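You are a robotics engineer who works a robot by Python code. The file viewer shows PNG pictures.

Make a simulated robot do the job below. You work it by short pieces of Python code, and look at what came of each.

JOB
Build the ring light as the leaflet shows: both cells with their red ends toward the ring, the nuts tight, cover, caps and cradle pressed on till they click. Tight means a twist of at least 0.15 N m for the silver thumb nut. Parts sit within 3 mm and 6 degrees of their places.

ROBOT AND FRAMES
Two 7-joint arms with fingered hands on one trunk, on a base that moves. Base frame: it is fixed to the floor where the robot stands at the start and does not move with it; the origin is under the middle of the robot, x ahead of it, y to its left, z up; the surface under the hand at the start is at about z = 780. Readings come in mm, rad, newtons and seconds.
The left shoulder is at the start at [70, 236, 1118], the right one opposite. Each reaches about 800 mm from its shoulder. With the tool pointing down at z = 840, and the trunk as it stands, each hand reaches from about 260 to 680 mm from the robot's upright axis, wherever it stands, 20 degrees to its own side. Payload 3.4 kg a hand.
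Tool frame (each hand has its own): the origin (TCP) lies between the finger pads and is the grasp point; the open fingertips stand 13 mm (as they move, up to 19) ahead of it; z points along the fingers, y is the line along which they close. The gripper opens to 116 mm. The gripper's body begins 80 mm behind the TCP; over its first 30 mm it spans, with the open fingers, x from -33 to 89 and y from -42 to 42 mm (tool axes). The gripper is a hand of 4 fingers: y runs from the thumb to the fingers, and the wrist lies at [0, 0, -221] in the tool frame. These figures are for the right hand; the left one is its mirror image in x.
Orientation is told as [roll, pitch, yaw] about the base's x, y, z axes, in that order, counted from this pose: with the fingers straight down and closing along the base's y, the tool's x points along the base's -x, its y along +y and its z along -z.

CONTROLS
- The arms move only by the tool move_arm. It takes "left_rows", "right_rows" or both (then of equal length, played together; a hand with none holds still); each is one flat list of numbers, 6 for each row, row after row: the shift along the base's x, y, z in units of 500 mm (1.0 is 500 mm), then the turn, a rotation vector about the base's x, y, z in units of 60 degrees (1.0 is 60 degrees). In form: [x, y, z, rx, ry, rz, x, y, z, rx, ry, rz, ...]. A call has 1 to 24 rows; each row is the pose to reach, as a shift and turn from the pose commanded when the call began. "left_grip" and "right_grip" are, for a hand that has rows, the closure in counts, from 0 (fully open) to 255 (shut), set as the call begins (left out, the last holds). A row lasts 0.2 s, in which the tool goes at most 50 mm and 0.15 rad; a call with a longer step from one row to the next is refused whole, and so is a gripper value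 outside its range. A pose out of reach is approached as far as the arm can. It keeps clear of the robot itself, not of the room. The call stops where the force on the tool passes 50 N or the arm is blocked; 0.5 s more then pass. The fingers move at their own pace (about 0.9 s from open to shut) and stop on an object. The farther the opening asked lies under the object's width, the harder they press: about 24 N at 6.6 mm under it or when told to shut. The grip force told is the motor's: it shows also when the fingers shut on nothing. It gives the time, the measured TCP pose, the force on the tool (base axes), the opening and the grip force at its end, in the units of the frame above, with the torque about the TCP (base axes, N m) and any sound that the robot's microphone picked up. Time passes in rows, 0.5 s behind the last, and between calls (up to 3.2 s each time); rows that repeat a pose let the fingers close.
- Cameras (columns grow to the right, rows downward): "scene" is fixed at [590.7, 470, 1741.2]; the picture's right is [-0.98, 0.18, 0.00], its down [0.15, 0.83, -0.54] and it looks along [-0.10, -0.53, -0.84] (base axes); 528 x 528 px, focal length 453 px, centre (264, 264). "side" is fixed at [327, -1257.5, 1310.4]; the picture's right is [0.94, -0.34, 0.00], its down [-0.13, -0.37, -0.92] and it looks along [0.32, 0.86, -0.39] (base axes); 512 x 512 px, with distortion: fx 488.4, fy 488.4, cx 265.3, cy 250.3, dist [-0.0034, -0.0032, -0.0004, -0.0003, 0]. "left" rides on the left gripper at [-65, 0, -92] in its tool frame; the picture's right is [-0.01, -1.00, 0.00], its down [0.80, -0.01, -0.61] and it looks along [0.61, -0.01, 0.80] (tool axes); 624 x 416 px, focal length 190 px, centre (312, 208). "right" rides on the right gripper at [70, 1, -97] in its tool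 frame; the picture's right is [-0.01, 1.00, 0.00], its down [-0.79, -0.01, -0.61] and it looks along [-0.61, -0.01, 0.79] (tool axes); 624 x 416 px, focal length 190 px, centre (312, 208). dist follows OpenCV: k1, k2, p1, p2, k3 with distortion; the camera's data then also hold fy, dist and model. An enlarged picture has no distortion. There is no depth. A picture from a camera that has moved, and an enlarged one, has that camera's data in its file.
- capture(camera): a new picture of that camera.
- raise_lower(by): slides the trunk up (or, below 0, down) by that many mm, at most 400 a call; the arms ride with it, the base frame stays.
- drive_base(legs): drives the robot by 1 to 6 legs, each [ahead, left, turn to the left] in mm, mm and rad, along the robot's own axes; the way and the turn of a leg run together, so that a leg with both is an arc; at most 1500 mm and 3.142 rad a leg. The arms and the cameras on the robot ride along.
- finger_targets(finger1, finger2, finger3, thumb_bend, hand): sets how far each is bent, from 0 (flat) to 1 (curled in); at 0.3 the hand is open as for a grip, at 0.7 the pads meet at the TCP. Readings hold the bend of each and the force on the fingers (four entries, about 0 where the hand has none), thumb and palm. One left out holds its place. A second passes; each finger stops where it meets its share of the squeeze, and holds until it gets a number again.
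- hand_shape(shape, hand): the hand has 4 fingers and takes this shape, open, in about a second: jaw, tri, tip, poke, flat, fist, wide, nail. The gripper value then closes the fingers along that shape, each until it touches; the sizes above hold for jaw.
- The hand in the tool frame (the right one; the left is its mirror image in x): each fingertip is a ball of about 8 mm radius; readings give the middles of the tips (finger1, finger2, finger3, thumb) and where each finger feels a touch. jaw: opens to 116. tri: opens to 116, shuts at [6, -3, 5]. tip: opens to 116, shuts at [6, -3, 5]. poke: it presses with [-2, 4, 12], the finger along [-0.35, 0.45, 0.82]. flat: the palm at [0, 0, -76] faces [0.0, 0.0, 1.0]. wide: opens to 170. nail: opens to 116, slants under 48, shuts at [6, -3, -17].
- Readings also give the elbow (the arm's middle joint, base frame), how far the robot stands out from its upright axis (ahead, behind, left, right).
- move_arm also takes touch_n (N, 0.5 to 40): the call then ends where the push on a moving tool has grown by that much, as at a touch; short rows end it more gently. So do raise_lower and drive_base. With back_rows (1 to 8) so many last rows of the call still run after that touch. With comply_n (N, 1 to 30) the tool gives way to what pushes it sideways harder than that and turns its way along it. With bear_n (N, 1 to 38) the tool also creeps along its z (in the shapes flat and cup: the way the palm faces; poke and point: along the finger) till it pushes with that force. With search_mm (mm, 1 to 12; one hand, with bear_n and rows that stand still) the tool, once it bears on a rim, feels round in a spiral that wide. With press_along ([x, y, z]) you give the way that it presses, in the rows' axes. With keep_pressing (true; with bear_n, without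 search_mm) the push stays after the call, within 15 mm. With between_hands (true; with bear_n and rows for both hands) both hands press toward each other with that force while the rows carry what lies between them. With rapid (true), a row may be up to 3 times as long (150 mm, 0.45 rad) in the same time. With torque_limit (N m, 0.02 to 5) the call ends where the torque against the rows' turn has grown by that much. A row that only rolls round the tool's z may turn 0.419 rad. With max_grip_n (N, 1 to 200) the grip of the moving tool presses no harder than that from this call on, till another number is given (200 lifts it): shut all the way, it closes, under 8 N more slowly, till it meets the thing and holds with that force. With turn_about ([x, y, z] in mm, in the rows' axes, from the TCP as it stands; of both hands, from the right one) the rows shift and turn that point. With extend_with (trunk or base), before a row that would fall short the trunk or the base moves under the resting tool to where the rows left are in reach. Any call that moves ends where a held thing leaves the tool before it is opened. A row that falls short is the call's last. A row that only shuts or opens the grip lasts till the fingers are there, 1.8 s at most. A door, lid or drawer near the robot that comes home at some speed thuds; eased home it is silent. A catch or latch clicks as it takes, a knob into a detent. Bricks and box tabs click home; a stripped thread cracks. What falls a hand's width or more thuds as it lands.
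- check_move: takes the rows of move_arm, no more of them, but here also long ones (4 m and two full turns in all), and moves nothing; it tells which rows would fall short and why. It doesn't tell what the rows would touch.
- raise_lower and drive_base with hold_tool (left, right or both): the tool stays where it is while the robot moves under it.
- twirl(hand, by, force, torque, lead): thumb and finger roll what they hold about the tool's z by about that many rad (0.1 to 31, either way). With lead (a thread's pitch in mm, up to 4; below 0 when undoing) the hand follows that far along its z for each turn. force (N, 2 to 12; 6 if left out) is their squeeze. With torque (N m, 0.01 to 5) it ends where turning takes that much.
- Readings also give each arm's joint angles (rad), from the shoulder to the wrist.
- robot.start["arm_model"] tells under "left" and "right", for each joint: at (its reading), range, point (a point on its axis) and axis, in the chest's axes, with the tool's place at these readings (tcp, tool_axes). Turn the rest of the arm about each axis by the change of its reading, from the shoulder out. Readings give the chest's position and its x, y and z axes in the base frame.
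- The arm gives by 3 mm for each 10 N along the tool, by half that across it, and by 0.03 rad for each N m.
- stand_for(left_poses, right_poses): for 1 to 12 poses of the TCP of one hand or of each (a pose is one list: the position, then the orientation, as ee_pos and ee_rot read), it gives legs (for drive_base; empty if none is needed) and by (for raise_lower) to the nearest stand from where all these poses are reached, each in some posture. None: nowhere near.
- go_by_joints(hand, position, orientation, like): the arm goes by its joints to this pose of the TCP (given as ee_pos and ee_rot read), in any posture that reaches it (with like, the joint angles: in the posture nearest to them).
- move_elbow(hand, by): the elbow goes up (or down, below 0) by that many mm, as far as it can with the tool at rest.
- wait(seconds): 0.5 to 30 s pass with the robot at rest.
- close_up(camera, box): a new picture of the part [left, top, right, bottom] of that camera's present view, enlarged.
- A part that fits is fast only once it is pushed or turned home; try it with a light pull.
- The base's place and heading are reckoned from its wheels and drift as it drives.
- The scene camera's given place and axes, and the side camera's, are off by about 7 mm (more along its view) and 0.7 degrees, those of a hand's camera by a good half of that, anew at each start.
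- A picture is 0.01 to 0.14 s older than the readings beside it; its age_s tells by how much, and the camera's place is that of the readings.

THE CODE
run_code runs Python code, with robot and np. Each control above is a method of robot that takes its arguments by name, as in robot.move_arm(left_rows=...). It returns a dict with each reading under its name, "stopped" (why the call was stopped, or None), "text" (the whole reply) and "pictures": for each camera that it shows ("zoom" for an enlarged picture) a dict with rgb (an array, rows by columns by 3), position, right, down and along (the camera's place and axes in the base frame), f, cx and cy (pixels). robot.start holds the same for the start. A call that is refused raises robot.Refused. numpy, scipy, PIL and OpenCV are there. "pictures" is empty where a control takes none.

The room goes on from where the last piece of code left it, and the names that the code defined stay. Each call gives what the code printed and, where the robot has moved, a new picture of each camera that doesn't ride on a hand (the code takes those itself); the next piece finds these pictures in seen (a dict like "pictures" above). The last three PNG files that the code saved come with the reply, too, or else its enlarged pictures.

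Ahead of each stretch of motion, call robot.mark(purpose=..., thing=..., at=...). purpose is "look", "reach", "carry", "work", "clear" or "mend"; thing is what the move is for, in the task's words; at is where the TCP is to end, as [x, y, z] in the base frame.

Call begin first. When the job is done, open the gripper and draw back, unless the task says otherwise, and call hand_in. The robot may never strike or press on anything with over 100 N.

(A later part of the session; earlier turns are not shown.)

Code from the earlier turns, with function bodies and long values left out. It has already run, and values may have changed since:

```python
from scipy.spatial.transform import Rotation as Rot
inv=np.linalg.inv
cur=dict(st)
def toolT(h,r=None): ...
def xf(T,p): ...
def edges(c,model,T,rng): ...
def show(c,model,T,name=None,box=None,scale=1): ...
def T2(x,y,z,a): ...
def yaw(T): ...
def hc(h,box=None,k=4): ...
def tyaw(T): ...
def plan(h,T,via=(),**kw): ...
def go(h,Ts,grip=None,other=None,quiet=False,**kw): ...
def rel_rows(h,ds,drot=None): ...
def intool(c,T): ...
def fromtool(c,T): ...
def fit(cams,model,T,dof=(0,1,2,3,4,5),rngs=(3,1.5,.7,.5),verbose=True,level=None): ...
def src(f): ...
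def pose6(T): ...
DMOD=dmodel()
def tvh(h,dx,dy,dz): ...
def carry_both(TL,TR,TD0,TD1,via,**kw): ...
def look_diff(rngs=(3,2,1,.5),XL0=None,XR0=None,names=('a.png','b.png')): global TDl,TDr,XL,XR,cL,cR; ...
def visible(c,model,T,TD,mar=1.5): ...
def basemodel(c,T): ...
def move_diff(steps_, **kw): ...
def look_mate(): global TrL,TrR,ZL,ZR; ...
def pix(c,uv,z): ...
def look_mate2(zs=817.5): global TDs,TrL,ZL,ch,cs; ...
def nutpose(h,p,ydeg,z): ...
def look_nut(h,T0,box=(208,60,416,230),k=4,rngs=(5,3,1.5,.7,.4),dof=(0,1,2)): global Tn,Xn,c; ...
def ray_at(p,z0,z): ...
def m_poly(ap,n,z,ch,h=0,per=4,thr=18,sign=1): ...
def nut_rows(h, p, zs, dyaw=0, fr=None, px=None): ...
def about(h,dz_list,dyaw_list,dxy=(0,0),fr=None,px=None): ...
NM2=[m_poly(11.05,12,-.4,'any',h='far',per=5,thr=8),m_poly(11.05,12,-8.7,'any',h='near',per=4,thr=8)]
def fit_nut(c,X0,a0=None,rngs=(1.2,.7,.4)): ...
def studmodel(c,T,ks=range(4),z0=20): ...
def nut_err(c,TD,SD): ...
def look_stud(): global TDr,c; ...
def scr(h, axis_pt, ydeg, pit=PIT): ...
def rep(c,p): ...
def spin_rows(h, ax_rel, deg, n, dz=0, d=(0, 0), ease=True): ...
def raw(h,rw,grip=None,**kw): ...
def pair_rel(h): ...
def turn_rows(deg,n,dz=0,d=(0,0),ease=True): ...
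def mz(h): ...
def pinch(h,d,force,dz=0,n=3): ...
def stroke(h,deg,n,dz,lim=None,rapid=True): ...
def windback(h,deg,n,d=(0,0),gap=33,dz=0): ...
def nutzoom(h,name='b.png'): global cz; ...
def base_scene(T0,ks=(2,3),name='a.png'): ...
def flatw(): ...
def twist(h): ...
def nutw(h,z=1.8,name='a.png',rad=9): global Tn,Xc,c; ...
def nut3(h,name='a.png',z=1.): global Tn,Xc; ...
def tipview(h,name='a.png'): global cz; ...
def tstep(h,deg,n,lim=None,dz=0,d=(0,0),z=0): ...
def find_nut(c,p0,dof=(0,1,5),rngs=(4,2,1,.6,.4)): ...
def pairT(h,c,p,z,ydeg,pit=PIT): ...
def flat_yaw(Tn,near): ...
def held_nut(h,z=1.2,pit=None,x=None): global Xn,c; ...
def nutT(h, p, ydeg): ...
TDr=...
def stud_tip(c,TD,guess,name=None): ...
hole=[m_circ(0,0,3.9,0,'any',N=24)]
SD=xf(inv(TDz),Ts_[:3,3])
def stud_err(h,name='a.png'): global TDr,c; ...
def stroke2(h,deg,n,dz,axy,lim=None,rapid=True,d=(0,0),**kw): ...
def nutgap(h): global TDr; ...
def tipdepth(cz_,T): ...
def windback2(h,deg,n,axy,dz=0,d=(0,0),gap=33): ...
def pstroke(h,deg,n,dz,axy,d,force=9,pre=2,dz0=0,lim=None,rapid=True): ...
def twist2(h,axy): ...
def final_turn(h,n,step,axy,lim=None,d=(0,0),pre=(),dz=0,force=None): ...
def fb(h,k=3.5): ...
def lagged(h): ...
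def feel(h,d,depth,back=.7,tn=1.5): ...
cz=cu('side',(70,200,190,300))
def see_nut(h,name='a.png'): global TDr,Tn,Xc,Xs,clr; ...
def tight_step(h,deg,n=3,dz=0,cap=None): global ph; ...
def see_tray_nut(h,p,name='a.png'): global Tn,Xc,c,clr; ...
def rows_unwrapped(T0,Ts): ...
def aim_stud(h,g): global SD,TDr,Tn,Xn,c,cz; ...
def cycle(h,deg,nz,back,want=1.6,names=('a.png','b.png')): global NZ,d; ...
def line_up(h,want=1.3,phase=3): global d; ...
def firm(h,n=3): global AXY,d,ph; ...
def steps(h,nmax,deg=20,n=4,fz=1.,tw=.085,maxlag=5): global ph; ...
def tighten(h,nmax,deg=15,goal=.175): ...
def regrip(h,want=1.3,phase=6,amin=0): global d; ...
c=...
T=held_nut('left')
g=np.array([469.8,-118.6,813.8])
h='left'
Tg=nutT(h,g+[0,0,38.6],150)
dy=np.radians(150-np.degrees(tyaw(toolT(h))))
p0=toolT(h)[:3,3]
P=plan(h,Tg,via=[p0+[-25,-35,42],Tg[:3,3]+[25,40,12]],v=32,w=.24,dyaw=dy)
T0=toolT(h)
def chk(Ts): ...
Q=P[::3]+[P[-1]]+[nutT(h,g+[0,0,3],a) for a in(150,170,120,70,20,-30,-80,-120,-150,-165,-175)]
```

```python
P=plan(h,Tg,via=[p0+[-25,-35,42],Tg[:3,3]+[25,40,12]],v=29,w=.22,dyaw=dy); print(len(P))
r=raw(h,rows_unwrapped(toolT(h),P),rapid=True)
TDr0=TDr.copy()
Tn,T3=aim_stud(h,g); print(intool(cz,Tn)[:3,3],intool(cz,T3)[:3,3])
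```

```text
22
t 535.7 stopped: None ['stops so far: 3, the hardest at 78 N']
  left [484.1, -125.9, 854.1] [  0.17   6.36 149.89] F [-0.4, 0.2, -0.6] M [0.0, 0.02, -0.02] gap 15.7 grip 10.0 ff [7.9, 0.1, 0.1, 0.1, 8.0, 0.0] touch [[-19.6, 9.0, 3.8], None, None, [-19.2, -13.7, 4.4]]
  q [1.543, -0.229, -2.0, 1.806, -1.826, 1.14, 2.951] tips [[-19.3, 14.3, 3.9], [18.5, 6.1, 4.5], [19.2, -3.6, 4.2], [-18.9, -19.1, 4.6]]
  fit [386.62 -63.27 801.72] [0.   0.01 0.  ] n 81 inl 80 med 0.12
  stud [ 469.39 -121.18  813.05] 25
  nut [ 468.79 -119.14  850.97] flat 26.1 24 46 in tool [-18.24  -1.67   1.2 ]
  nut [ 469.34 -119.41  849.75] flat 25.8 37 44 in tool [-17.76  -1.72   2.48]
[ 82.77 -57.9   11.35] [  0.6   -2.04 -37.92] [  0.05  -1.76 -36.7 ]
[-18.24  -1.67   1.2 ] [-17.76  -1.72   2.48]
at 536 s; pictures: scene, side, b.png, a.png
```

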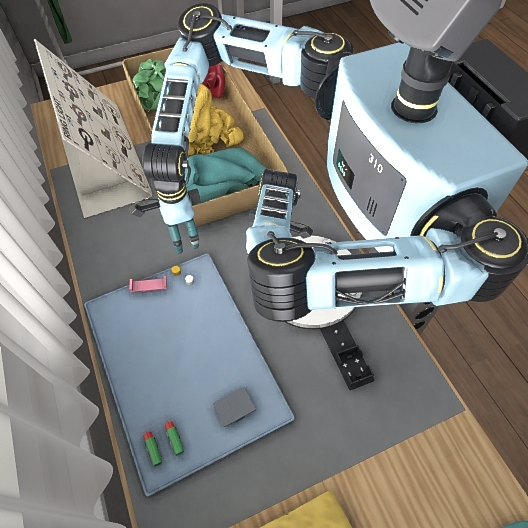

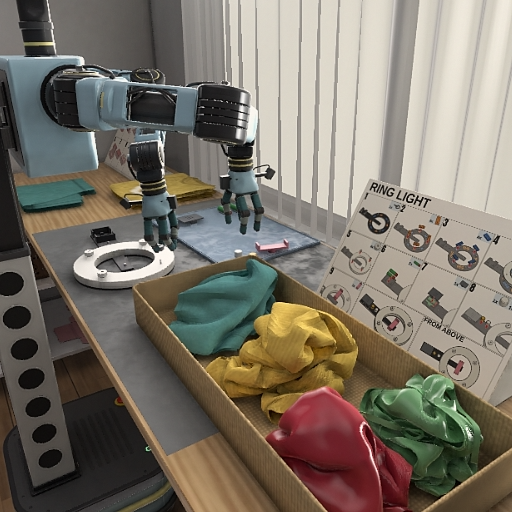

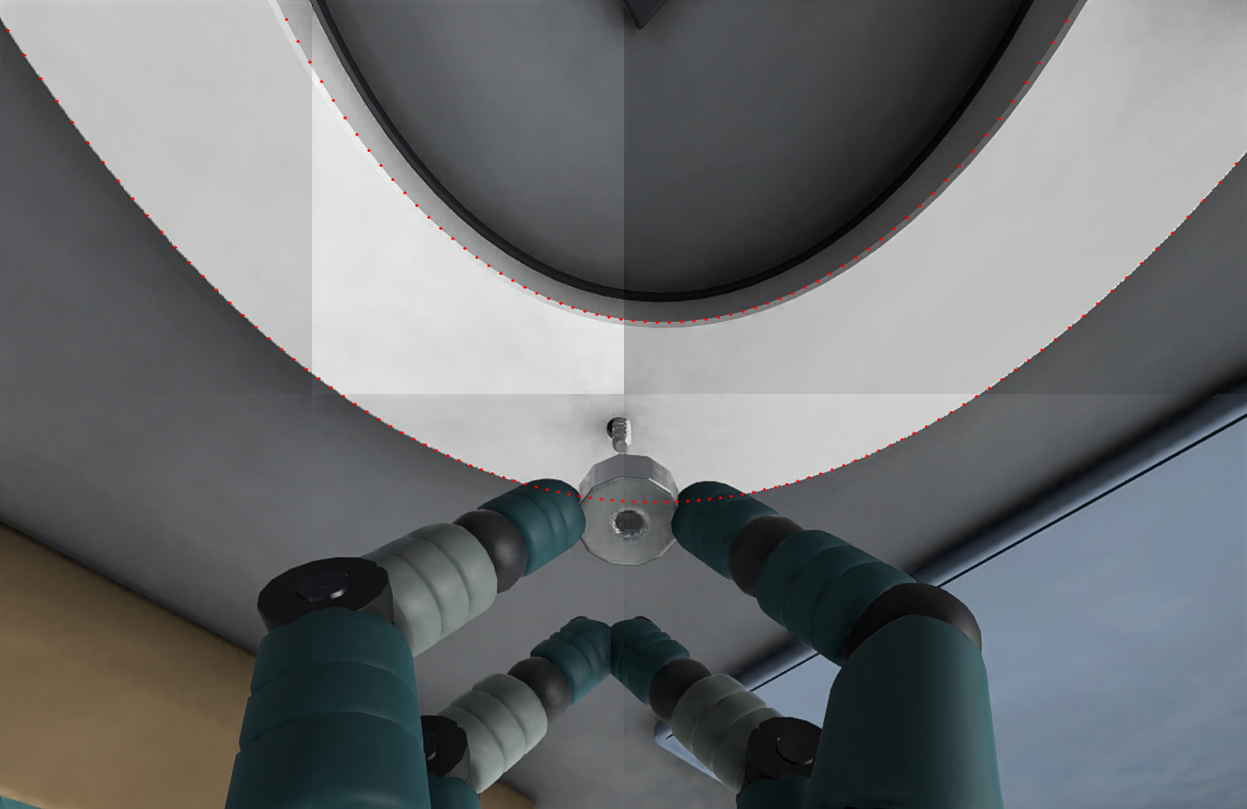

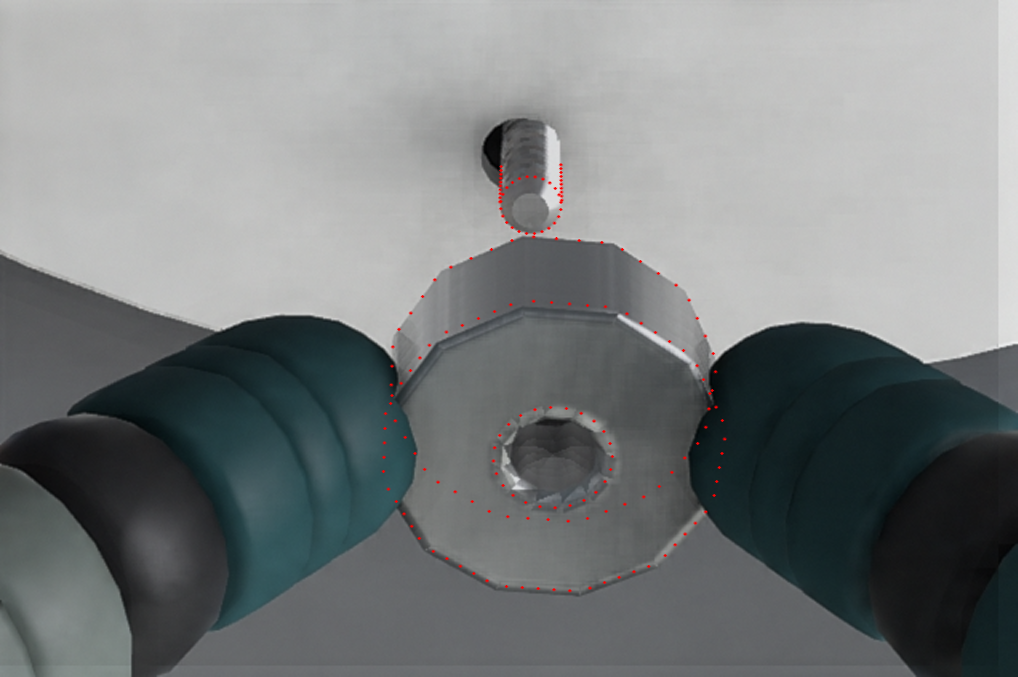

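```python
print(len(NM2),[ (g_['ch'],g_['h'],len(g_['p']),g_['p'][0].round(2)) for g_ in NM2])
T5,E=fit(cz,NM2+hole,T3,dof=(0,1,2,3,4,5),rngs=(1,.6,.4,.3))
print(intool(cz,T5)[:3,3], 'axis in world',T5[:3,2],'in tool',intool(cz,T5)[:3,2])
show(cz,NM2+hole,T5,'a.png',scale=1.6)
print('bottom centre: T3',xf(T3,np.array([0,0,-12.6])),'T5',xf(T5,np.array([0,0,-12.6])))
```

```text
2 [('any', 'far', 60, array([11.05, -2.22, -0.4 ])), ('any', 'near', 48, array([11.05, -2.22, -8.7 ]))]
  fit [ 469.39 -119.32  849.72] [-1.01  0.13 -4.89] n 65 inl 43 med 0.32
[-17.77  -1.83   2.51] axis in world [0.   0.02 1.  ] in tool [ 0.11 -0.01 -0.99]
bottom centre: T3 [ 469.34 -119.41  837.15] T5 [ 469.34 -119.54  837.12]
at 536 s; pictures: a.png
```

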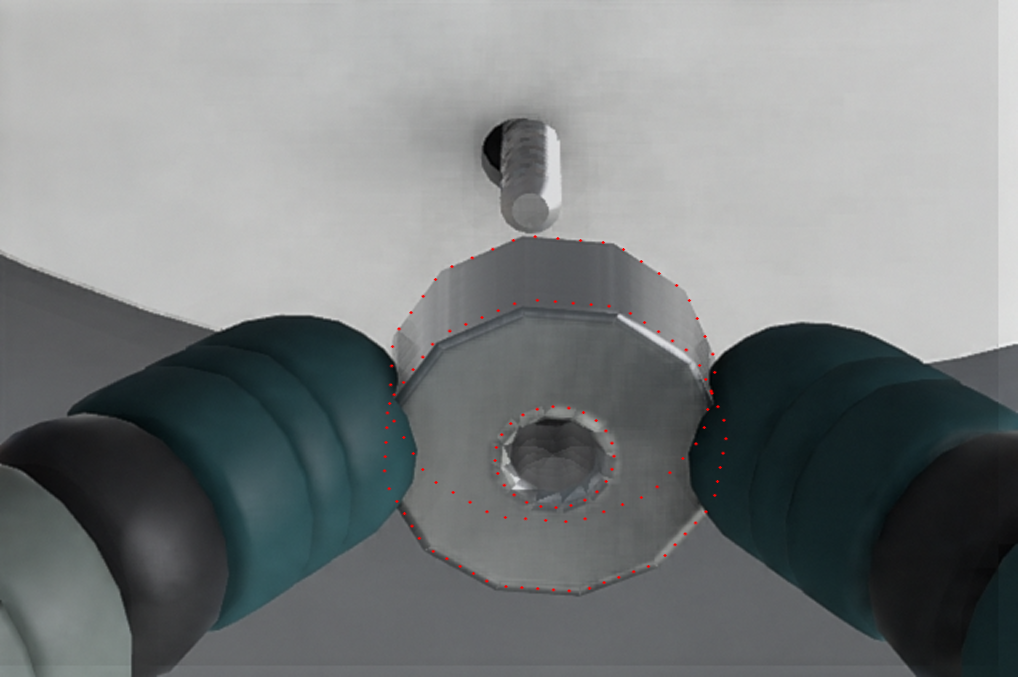

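```python
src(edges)
g0=dict(NM2[0]); g0['h']='near'; g0['thr']=8
for a0 in(0,3):
    Ts0=T3.copy(); Tt=fromtool(cz,np.eye(4)); Ts0[:3,:3]=Rot.from_rotvec(Tt[:3,1]*np.radians(a0)).as_matrix()@T3[:3,:3]
    T5,E=fit(cz,NM2+[g0]+hole,Ts0,dof=(0,1,2,3,4,5),rngs=(.6,.4,.3,.3))
    print(intool(cz,T5)[:3,3], 'axis in world',T5[:3,2],'in tool',intool(cz,T5)[:3,2],'bottom',xf(T5,np.array([0,0,-12.6])))
show(cz,NM2+hole,T5,'a.png',scale=1.6)
```

```text
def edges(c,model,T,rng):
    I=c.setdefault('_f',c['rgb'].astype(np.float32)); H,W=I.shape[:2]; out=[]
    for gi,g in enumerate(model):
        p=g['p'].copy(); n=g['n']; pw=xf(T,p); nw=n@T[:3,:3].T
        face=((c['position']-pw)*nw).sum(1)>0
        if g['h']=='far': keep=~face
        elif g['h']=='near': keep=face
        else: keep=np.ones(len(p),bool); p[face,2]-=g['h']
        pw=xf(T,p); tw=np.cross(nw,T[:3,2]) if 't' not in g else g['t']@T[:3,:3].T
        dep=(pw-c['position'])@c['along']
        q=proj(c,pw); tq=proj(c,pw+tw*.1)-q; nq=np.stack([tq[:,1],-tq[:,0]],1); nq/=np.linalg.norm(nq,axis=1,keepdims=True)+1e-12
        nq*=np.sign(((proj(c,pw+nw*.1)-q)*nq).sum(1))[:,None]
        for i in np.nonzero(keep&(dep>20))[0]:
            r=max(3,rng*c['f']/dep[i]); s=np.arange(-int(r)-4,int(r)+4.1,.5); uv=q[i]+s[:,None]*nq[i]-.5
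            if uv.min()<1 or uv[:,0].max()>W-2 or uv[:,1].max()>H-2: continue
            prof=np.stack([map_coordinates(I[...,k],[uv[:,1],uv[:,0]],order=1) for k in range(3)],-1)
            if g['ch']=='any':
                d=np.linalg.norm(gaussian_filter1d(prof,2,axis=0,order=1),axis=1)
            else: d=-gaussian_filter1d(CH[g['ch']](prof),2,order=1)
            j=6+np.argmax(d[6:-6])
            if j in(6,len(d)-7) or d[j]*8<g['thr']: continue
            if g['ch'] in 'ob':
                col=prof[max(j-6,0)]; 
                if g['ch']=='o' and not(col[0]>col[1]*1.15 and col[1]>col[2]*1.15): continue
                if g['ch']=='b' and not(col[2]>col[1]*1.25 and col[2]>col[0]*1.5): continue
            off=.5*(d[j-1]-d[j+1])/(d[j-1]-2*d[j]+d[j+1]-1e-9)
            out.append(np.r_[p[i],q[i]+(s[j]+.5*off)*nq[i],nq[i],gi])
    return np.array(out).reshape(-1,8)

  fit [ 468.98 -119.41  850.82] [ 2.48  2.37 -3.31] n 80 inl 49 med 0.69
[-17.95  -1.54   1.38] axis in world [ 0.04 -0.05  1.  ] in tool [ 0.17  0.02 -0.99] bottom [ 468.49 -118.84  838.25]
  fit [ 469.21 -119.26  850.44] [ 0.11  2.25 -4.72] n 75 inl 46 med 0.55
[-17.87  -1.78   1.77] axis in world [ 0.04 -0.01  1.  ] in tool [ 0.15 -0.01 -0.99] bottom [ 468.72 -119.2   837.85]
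at 536 s; pictures: a.png
```

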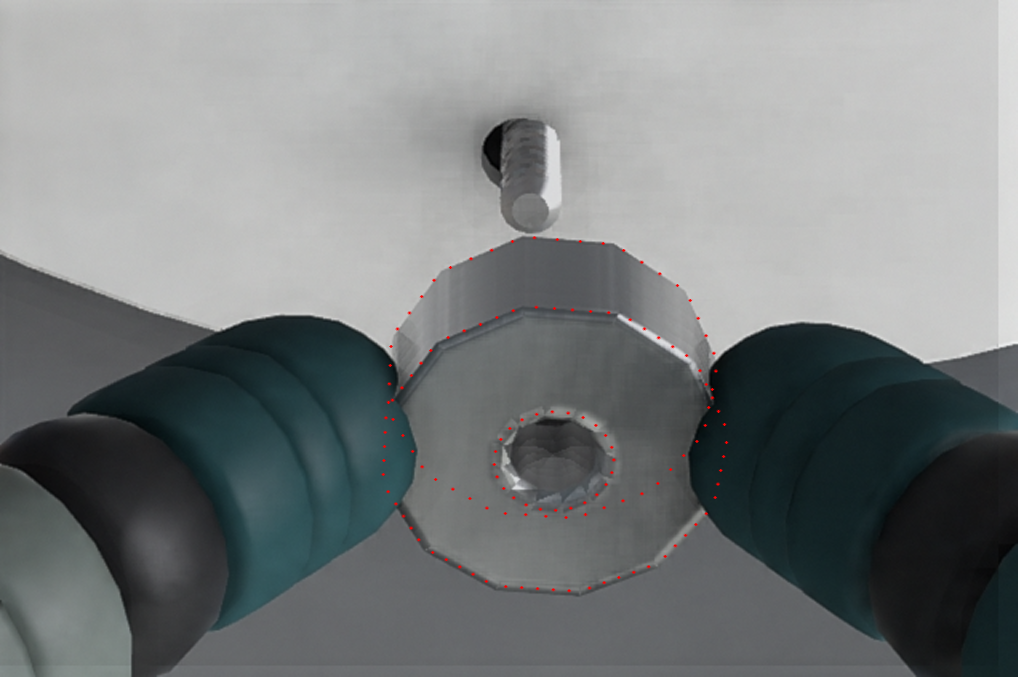

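```python
Xn=intool(cz,T2(469.0,-119.3,850.3,yaw(T3))); e=stud_err(h,None)
r=go(h,rel_rows(h,[[e[0]*.6,e[1]*.6,-7],[e[0],e[1],-15],[e[0],e[1],e[2]+4.5],[e[0],e[1],e[2]+3.5]]))
e=stud_err(h)
```

```text
fit [386.61 -63.3  801.72] [0.02 0.01 0.  ] n 81 inl 80 med 0.14
  stud tip - nut bottom [  0.39  -1.91 -24.66]
t 537.2 stopped: None ['stops so far: 3, the hardest at 78 N']
  left [483.8, -131.0, 834.3] [  0.17   6.36 149.89] F [0.3, -0.6, -0.6] M [0.01, -0.02, -0.01] gap 15.7 grip 10.0 ff [8.0, 0.0, 0.1, 0.0, 8.0, 0.0] touch [[-19.3, 9.7, 4.3], None, None, [-18.5, -13.7, 4.3]]
  err [ 0.69  3.19 -1.36] [0. 0. 0.] q [1.403, -0.206, -1.984, 1.763, -1.932, 1.208, 2.918] chest z 1216.4
  tips [[-19.3, 14.3, 3.9], [18.5, 6.1, 4.5], [19.2, -3.6, 4.2], [-18.9, -19.1, 4.6]]
  fit [386.55 -63.07 801.28] [-0.    0.02  0.  ] n 63 inl 63 med 0.13
  stud tip - nut bottom [ 0.72  0.62 -3.32]
at 537 s; pictures: scene, side, a.png
```

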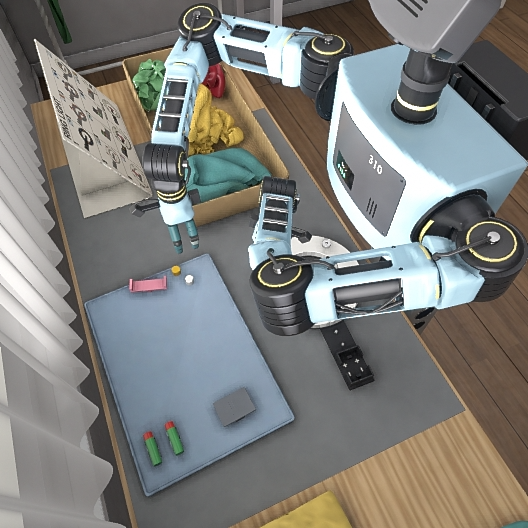

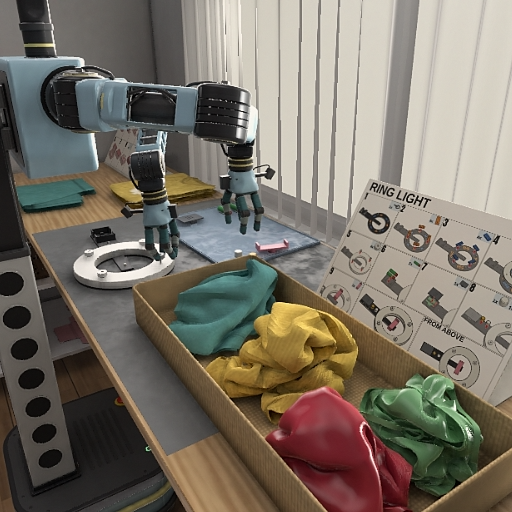

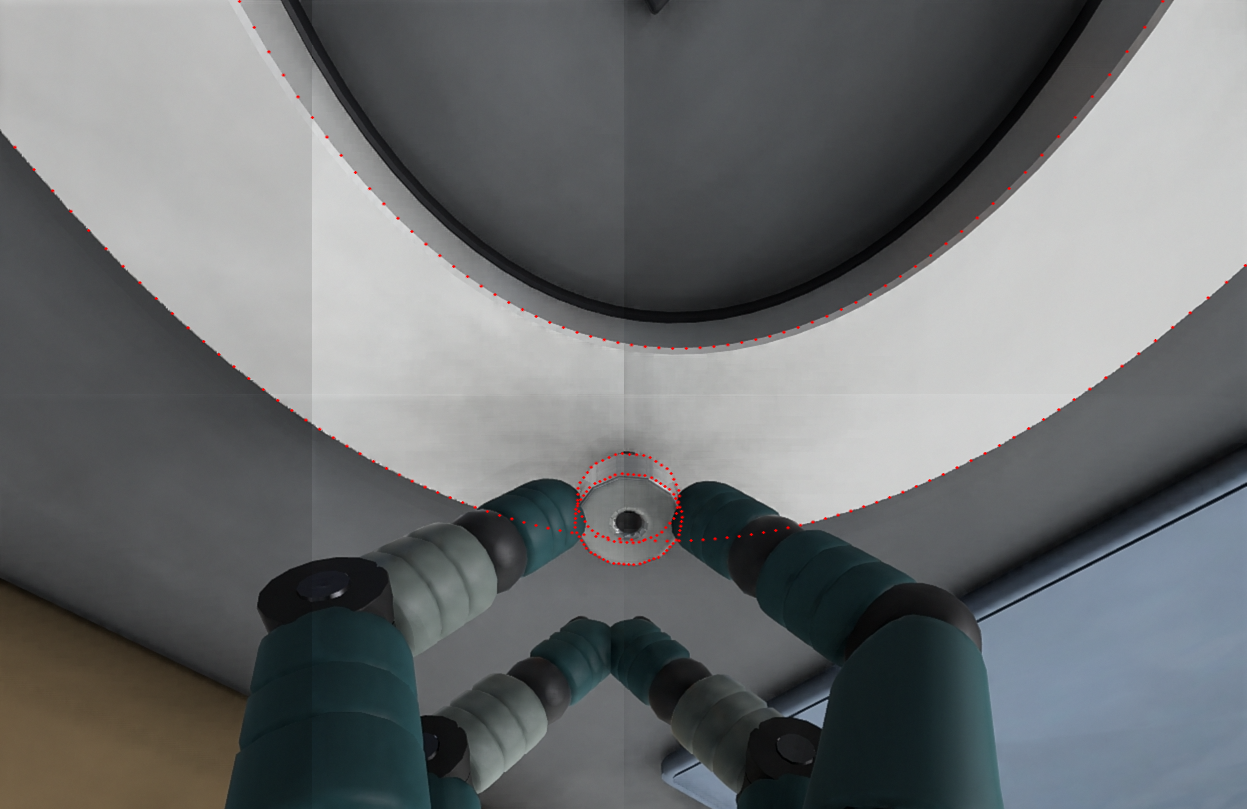

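```python
r=go(h,rel_rows(h,[[e[0],e[1],-1.],[e[0],e[1],-2.2]]+[[e[0],e[1],-2.2-1.7*i] for i in range(1,7)]),touch_n=3.5)
e=stud_err(h); Xn0=Xn.copy(); T=held_nut(h,z=1.9); Xn=Xn0
```

```text
t 539.9 stopped: stopped in row 8 (left hand): the force on the tool changed by as much as was asked; the commanded pose now lies on the row's line, as far along as the tool got ['stops so far: 3, the hardest at 78 N']
  left [482.9, -130.1, 822.9] [  0.06   6.3  149.71] F [-0.6, 2.2, 1.3] M [0.01, 0.06, -0.05] gap 15.7 grip 9.9 ff [7.8, 0.0, 0.1, 0.0, 9.4, 0.0] touch [[-18.5, 8.8, 2.8], None, None, [-18.6, -14.2, 4.1]]
  err [ 1.62 -0.28 -1.  ] [-0.13  0.01  0.16] q [1.251, -0.159, -1.923, 1.738, -2.051, 1.309, 2.857] chest z 1214.8
  tips [[-18.4, 14.5, 3.3], [18.5, 6.1, 4.5], [19.2, -3.6, 4.2], [-18.9, -19.1, 4.6]]
  fit [387.67 -62.16 802.12] [-0.04  0.02  0.  ] n 64 inl 62 med 0.19
  stud tip - nut bottom [0.73 0.31 8.22]
  nut [ 469.8  -119.99  817.83] flat 25.0 26 46 in tool [-18.2   -2.01   1.89]
at 540 s; pictures: scene, side, a.png, b.png
```

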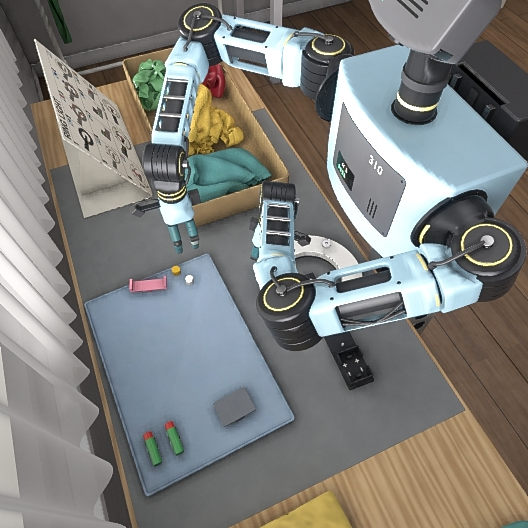

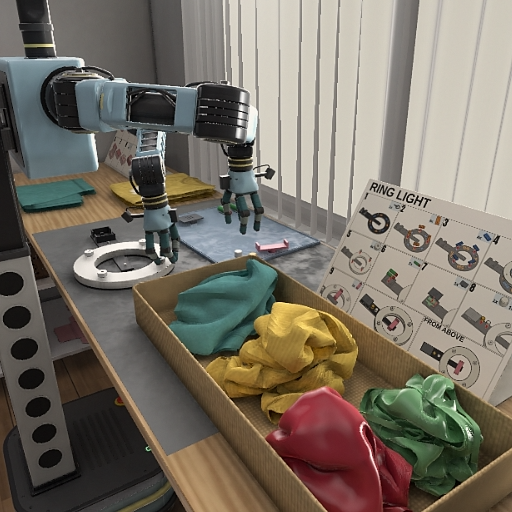

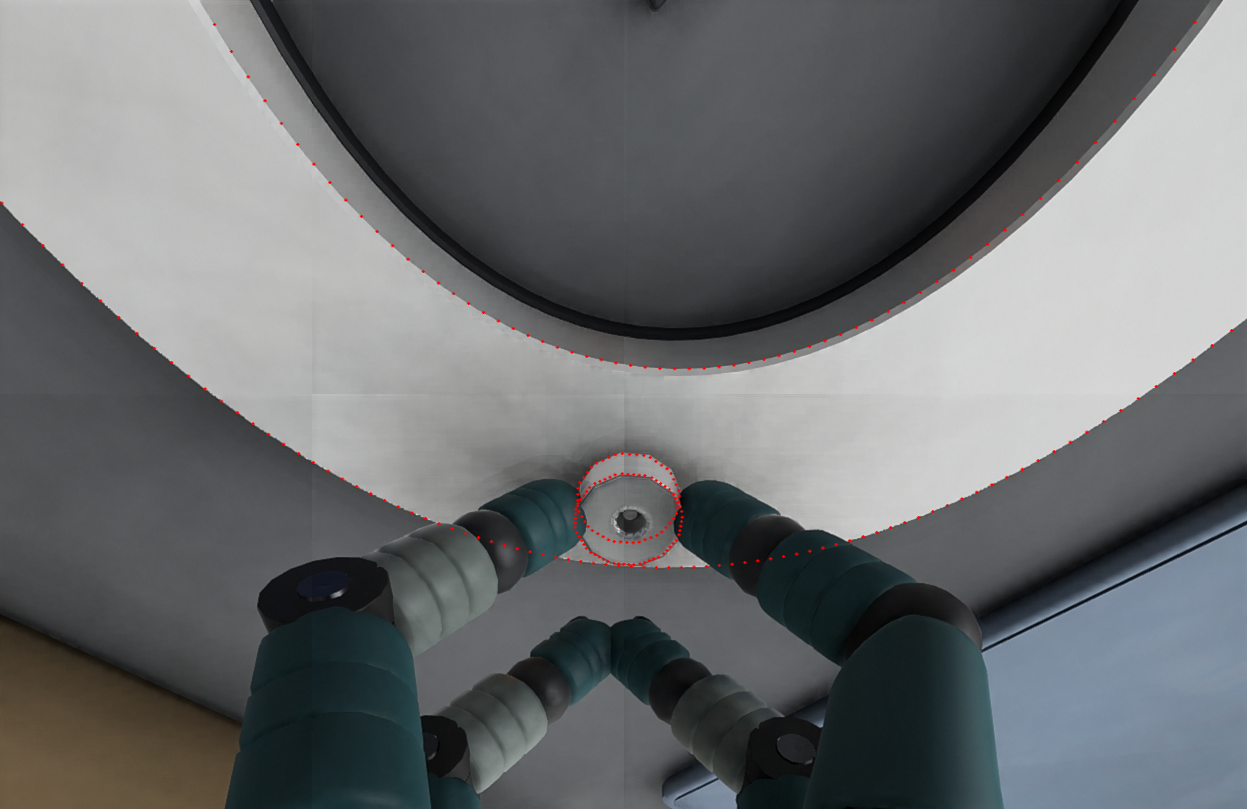

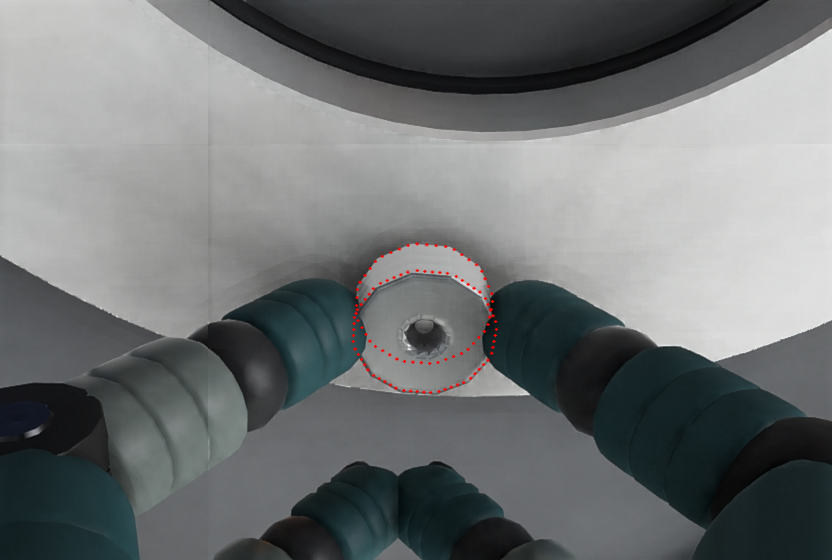

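```python
robot.mark(purpose='work',thing='silver thumb nut',at=[488,-118,821])
r=stroke2(h,-320,22,-.8,(-18.3,-1.5),d=(.2,.3)); NZ=3.65; d=see_nut(h,'a.png')
```

```text
t 544.9 stopped: None ['stops so far: 3, the hardest at 78 N']
  left [486.2, -117.4, 822.0] [  -0.06    6.13 -170.  ] F [1.9, -1.4, 1.1] M [-0.01, -0.05, 0.04] gap 14.7 grip 10.0 ff [9.5, 0.0, 0.0, 0.1, 7.9, 0.1] touch [[-19.2, 8.7, 4.0], None, None, [-19.3, -14.6, 3.9]]
  q [1.454, -0.264, -2.049, 1.721, -1.874, 1.199, -2.651] tips [[-19.1, 13.8, 3.9], [18.5, 6.1, 4.5], [19.2, -3.6, 4.2], [-18.9, -19.1, 4.6]]
  twist 0.012 turned (mod 360) 319.7 Ftool [ 1.74  1.71 -0.92]
  nut [ 470.19 -119.79  817.46] flat 8.5 42 44 in tool [-17.75  -1.8    1.95]
  nut - stud [-0.69 -0.08] | off (base) [0.36 2.4 ] off (tool) [ 0.75 -2.3 ] | nail clearance 1.95 flat vs pinch -1.3 ring [388.1  -61.78]
at 545 s; pictures: scene, side, a.png
```

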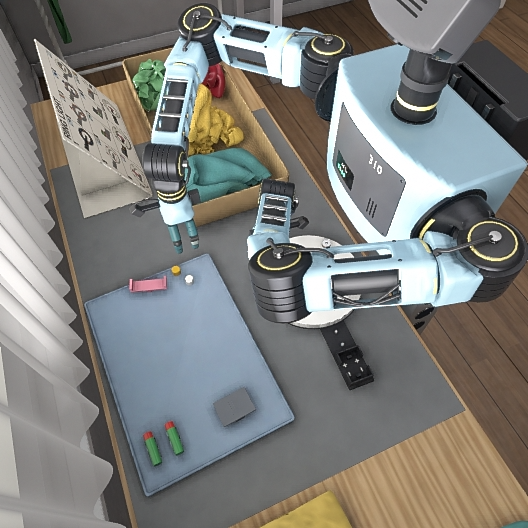

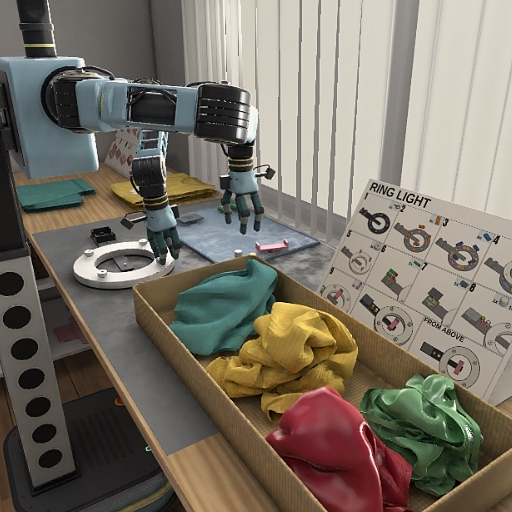

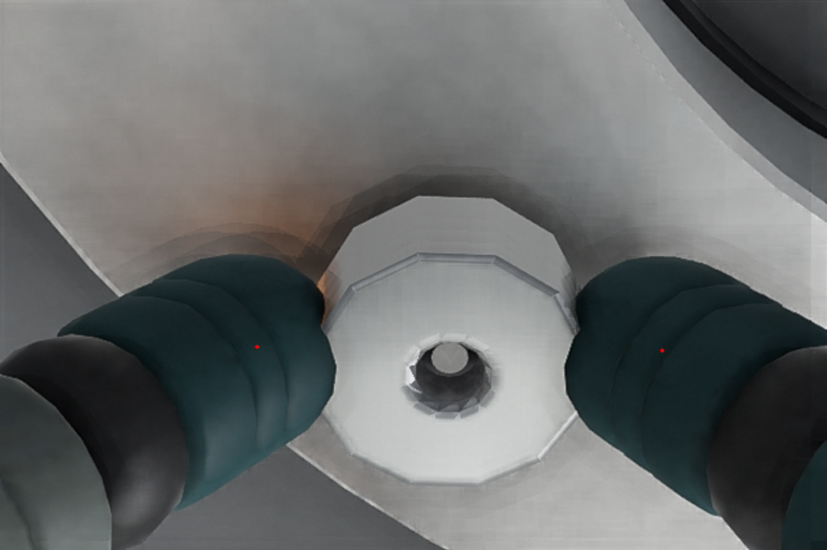

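```python
r=windback2(h,335,16,(-18.9,.6),dz=.1,d=d*.85+np.array([.3,-.2]),gap=32); d=see_nut(h,'b.png')
```

```text
t 549.5 stopped: None ['stops so far: 3, the hardest at 78 N']
  left [487.3, -125.0, 820.6] [  0.11   6.47 165.07] F [-0.5, 0.0, -0.4] M [-0.01, -0.03, -0.02] gap 32.4 grip 0.0 ff [0.1, 0.0, 0.0, 0.0, 0.1, 0.0] touch None
  q [0.675, -0.063, -1.539, 1.733, -2.562, 1.723, 2.77] tips [[-19.4, 24.0, 3.7], [19.0, 23.9, 4.8], [19.3, -24.5, 5.1], [-18.7, -24.2, 3.8]]
  nut [ 469.45 -121.39  816.55] flat 8.0 44 54 in tool [-19.01  -0.63   1.16]
  nut - stud [-0.68 -0.05] | off (base) [-0.28  1.26] off (tool) [-0.59 -1.14] | nail clearance 1.31 flat vs pinch -6.8 ring [387.35 -63.42]
at 549 s; pictures: scene, side, b.png
```

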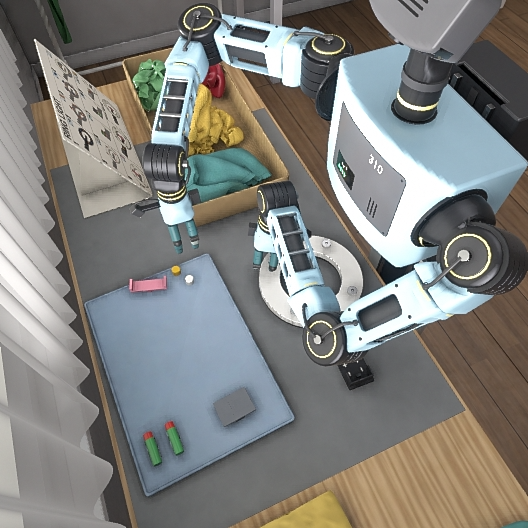

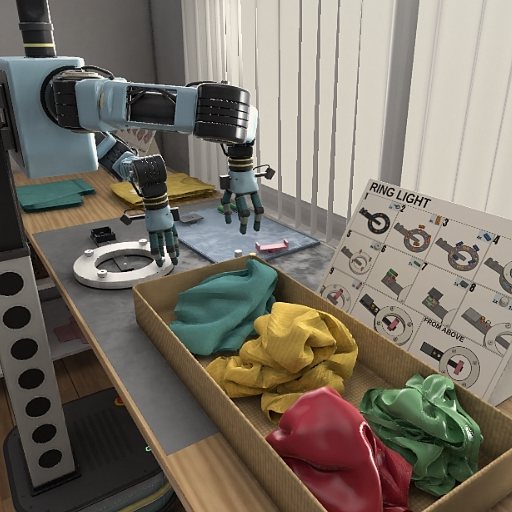

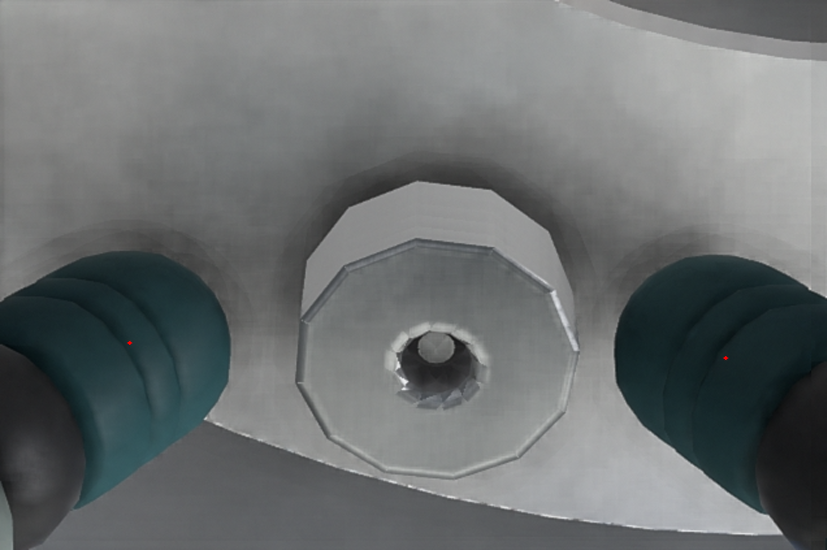

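```python
print(cur['left_elbow'],cur['chest position'])
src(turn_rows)
ax=toolT(h)[:3,:3]@[-18.9,1,4.3]
try:
    print(robot.check_move(left_rows=turn_rows(-335,22,-.75),turn_about=[float(v) for v in ax])['text'][:300])
except Exception as ex: print('ERR',ex)
```

```text
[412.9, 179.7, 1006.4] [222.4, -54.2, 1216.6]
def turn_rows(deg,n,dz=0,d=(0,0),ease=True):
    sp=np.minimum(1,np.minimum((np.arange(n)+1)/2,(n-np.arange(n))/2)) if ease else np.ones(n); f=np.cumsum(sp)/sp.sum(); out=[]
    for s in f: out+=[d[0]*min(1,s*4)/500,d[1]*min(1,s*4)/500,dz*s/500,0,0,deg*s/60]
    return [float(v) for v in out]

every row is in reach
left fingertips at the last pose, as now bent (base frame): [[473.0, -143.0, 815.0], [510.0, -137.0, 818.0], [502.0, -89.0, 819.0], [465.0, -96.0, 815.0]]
at 549 s; pictures: scene, side
```

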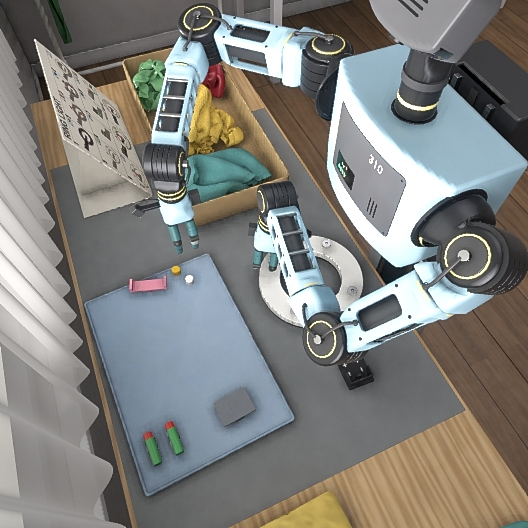

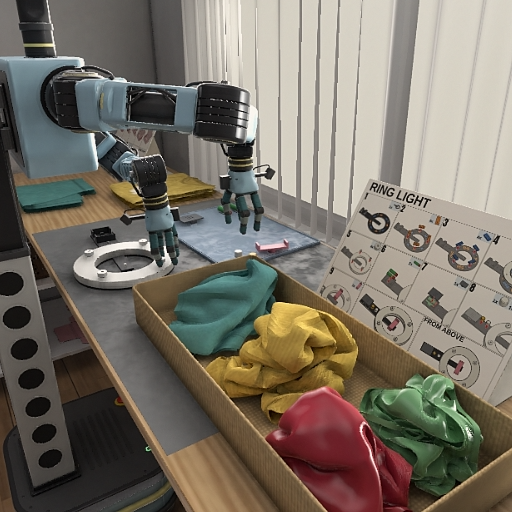

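```python
print(cycle(h,335,2.9,320), cur['left_elbow'])
```

```text
t 555.5 stopped: None ['stops so far: 3, the hardest at 78 N']
  left [485.5, -117.2, 820.6] [  -0.34    6.47 -170.34] F [2.1, -2.9, 1.0] M [-0.01, -0.02, 0.16] gap 12.8 grip 8.0 ff [7.9, 0.0, 0.2, 0.0, 3.8, 0.0] touch [[-20.1, 11.7, 3.5], None, None, [-19.3, -10.1, 3.5]]
  q [1.471, -0.271, -2.061, 1.724, -1.861, 1.187, -2.648] tips [[-19.4, 16.7, 3.7], [19.0, 6.2, 4.1], [18.9, -6.2, 5.3], [-19.6, -15.9, 3.9]]
  twist 0.1 turned (mod 360) 335.4 Ftool [ 1.69  3.21 -0.83]
  nut [ 466.02 -123.24  817.13] flat 27.3 43 48 in tool [-21.32   1.45   0.39]
  nut - stud [-1.61 -1.47] | off (base) [-2.77 -1.46] off (tool) [-2.96  0.97] | nail clearance 0.06 flat vs pinch -12.4 ring [384.84 -63.82]
t 559.5 stopped: None ['stops so far: 3, the hardest at 78 N']
  left [486.0, -127.6, 823.3] [  0.11   6.59 149.89] F [0.4, 0.0, 0.1] M [-0.03, -0.02, -0.03] gap 30.4 grip 0.1 ff [0.0, 0.0, 0.1, 0.0, 0.1, 0.0] touch None
  q [0.737, -0.051, -1.574, 1.749, -2.491, 1.67, 2.552] tips [[-19.1, 23.5, 5.0], [19.4, 23.9, 4.9], [19.6, -24.1, 5.0], [-18.7, -23.8, 4.8]]
  nut [ 465.41 -123.51  817.1 ] flat 27.1 35 53 in tool [-20.15   5.4    3.54]
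  nut - stud [-1.77 -1.53] | off (base) [-3.73 -3.49] off (tool) [-1.46  4.9 ] | nail clearance 3.04 flat vs pinch -2.7 ring [384.41 -64.08]
True [425.0, 188.0, 1013.2]
at 559 s; pictures: scene, side, a.png, b.png
```

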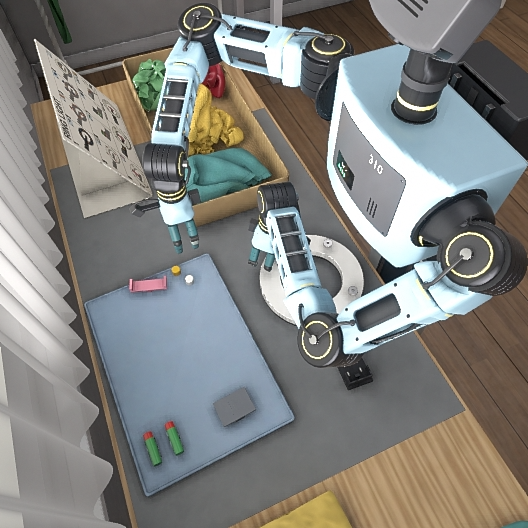

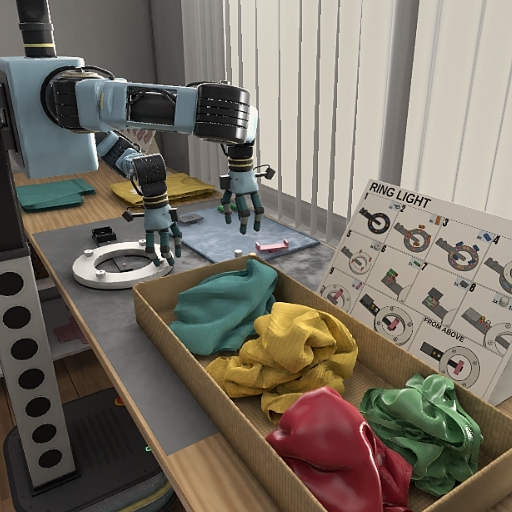

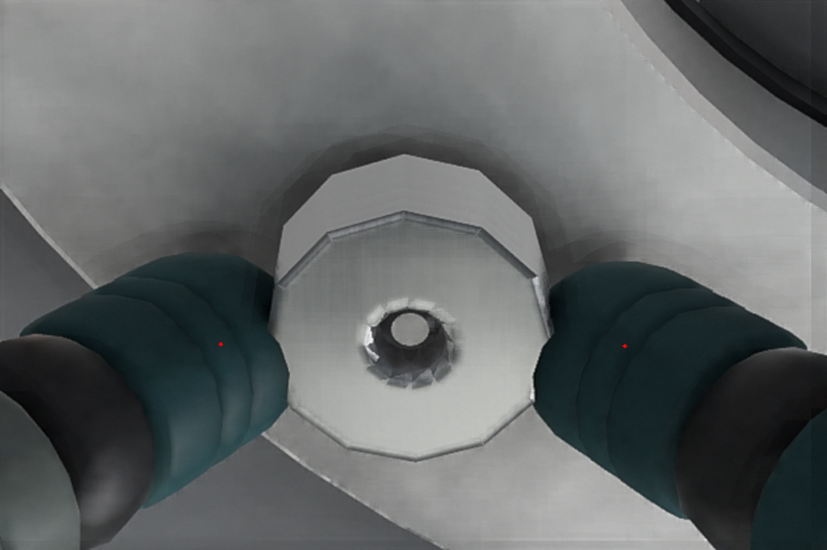

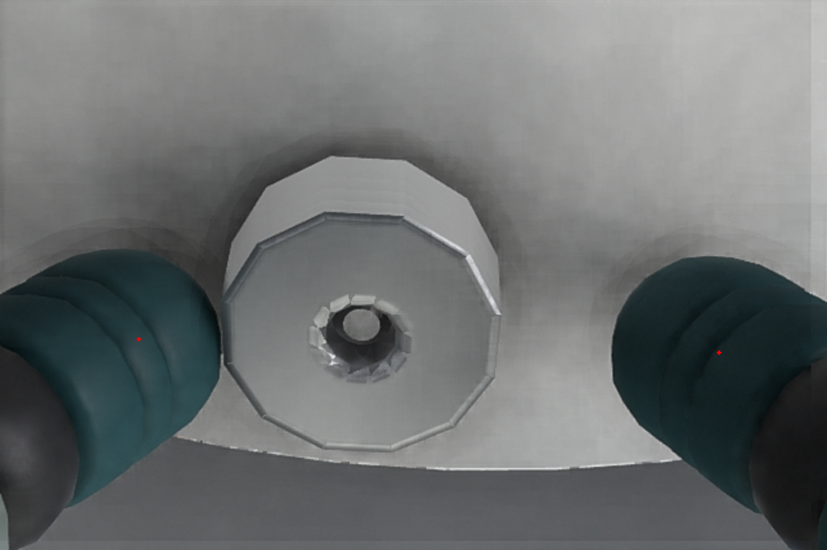

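```python
def reSD(name=None):
    global SD,NZ
    c_=hc(h,(104,0,520,330),3); TD_,_=fit(c_,DMOD[:2],TDr,dof=(0,1,2,3,4),rngs=(4,2,1,.5),level=.2,verbose=False)
    cz_=hc(h,(258,128,360,196),6); TDz=fromtool(cz_,intool(c_,TD_)); S=xf(TDz,SD)
    T=find_nut(cz_,S+[0,0,NZ],dof=(0,1,5),rngs=(3,2,1,.6,.4,.3)); T3=find_nut(cz_,T[:3,3],dof=(0,1,2,5),rngs=(1,.6,.4,.3))
    print('  nut top over stud tip, by size',T3[2,3]-S[2]); SD=np.r_[xf(inv(TDz),T[:3,3])[:2],SD[2]]; return T,T3
reSD(); d=see_nut(h,None)
r=raw(h,[d[0]*.9/500,d[1]*.9/500,(1.6-clr)/500,0,0,0]); d=see_nut(h,'a.png')
```

```text
nut [ 465.42 -123.51  817.1 ] flat 27.1 35 53 in tool [-20.15   5.4    3.54]
  nut [ 465.14 -123.36  817.66] flat 27.2 35 54 in tool [-20.39   5.41   2.95]
  nut top over stud tip, by size 3.467215866575657
  nut [ 465.41 -123.51  817.1 ] flat 27.1 35 53 in tool [-20.15   5.4    3.54]
  nut - stud [-0.   -0.01] | off (base) [-3.73 -3.49] off (tool) [-1.46  4.9 ] | nail clearance 3.04 flat vs pinch -2.6 ring [384.41 -64.07]
t 560.2 stopped: None ['stops so far: 3, the hardest at 78 N']
  left [481.5, -129.6, 822.5] [  0.11   6.53 149.94] F [-0.1, 0.3, -0.1] M [-0.03, 0.03, -0.03] gap 30.4 grip 0.0 ff [0.1, 0.0, 0.0, 0.1, 0.0, 0.0] touch None
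  q [0.731, -0.061, -1.581, 1.744, -2.496, 1.672, 2.559] tips [[-19.1, 23.5, 5.0], [19.4, 23.9, 4.9], [19.6, -24.1, 5.0], [-18.7, -23.8, 4.8]]
  nut [ 466.05 -123.3   816.53] flat 26.5 35 54 in tool [-18.49   1.07   2.64]
  nut - stud [0.05 0.1 ] | off (base) [-0.21 -0.53] off (tool) [0.08 0.56] | nail clearance 1.96 flat vs pinch -3.2 ring [385.01 -63.97]
at 560 s; pictures: scene, side, a.png
```

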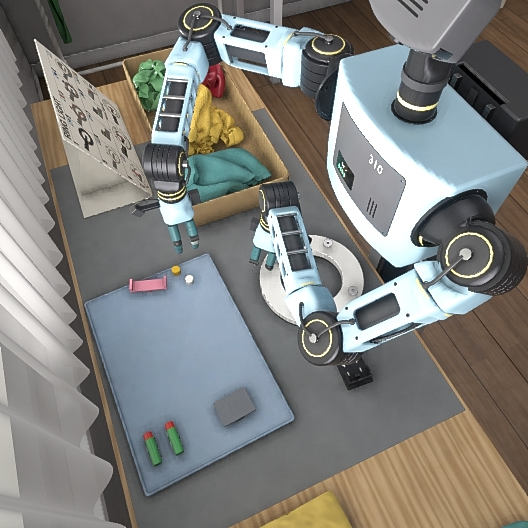

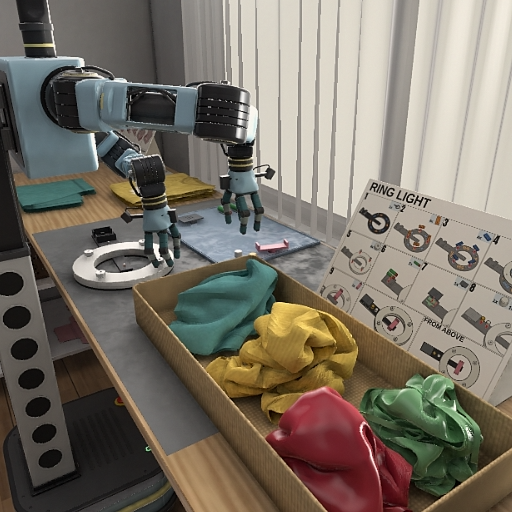

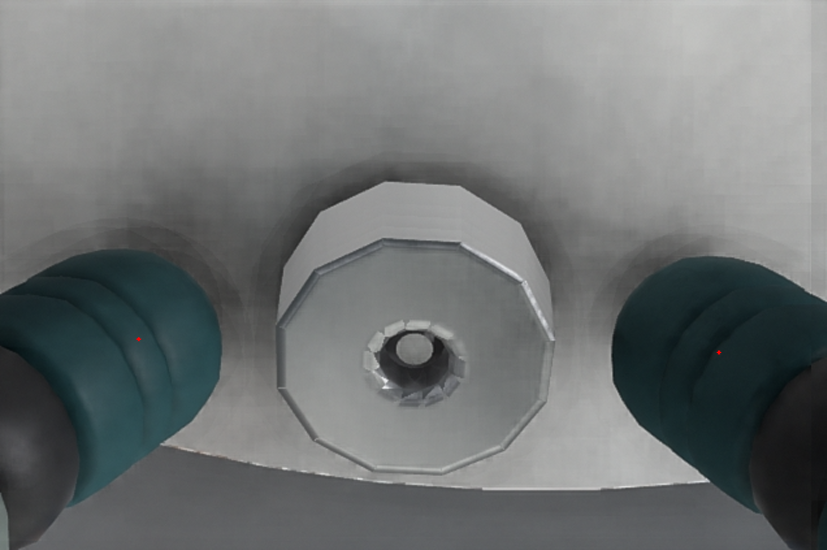

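```python
r=pstroke(h,-320,22,-.6,(-18.9,.8),d*.6,force=7.5,pre=2,dz0=0); NZ=2.2; reSD(); d=see_nut(h,'a.png'); print(cur['left_elbow'])
```

```text
t 565.9 stopped: None ['stops so far: 3, the hardest at 78 N']
  left [483.3, -118.5, 821.6] [  -0.17    6.42 -170.11] F [-0.7, 0.8, 0.0] M [0.07, -0.01, 0.0] gap 10.8 grip 7.1 ff [6.7, 0.0, 0.0, 0.0, 8.2, 0.0] touch [[-19.1, 12.2, 3.9], None, None, [-18.4, -10.8, 4.7]]
  q [1.463, -0.278, -2.061, 1.723, -1.868, 1.19, -2.637] tips [[-19.2, 17.8, 4.2], [18.9, 7.4, 4.1], [18.8, -3.7, 4.2], [-18.7, -15.8, 4.4]]
  twist 0.017 turned (mod 360) 320.1 Ftool [-0.55 -0.91 -0.06]
  nut [ 465.53 -123.99  815.87] flat 27.1 42 48 in tool [-18.76   1.37   2.22]
  nut [ 465.48 -124.    815.96] flat 26.9 40 45 in tool [-18.79   1.37   2.13]
  nut top over stud tip, by size 2.2852763303046686
  nut [ 465.52 -123.99  815.88] flat 27.1 43 48 in tool [-18.76   1.37   2.21]
  nut - stud [ 0.   -0.01] | off (base) [-0.08 -0.9 ] off (tool) [-0.23  0.88] | nail clearance 0.87 flat vs pinch -12.7 ring [384.69 -64.14]
[507.4, 149.4, 1173.7]
at 566 s; pictures: scene, side, a.png
```

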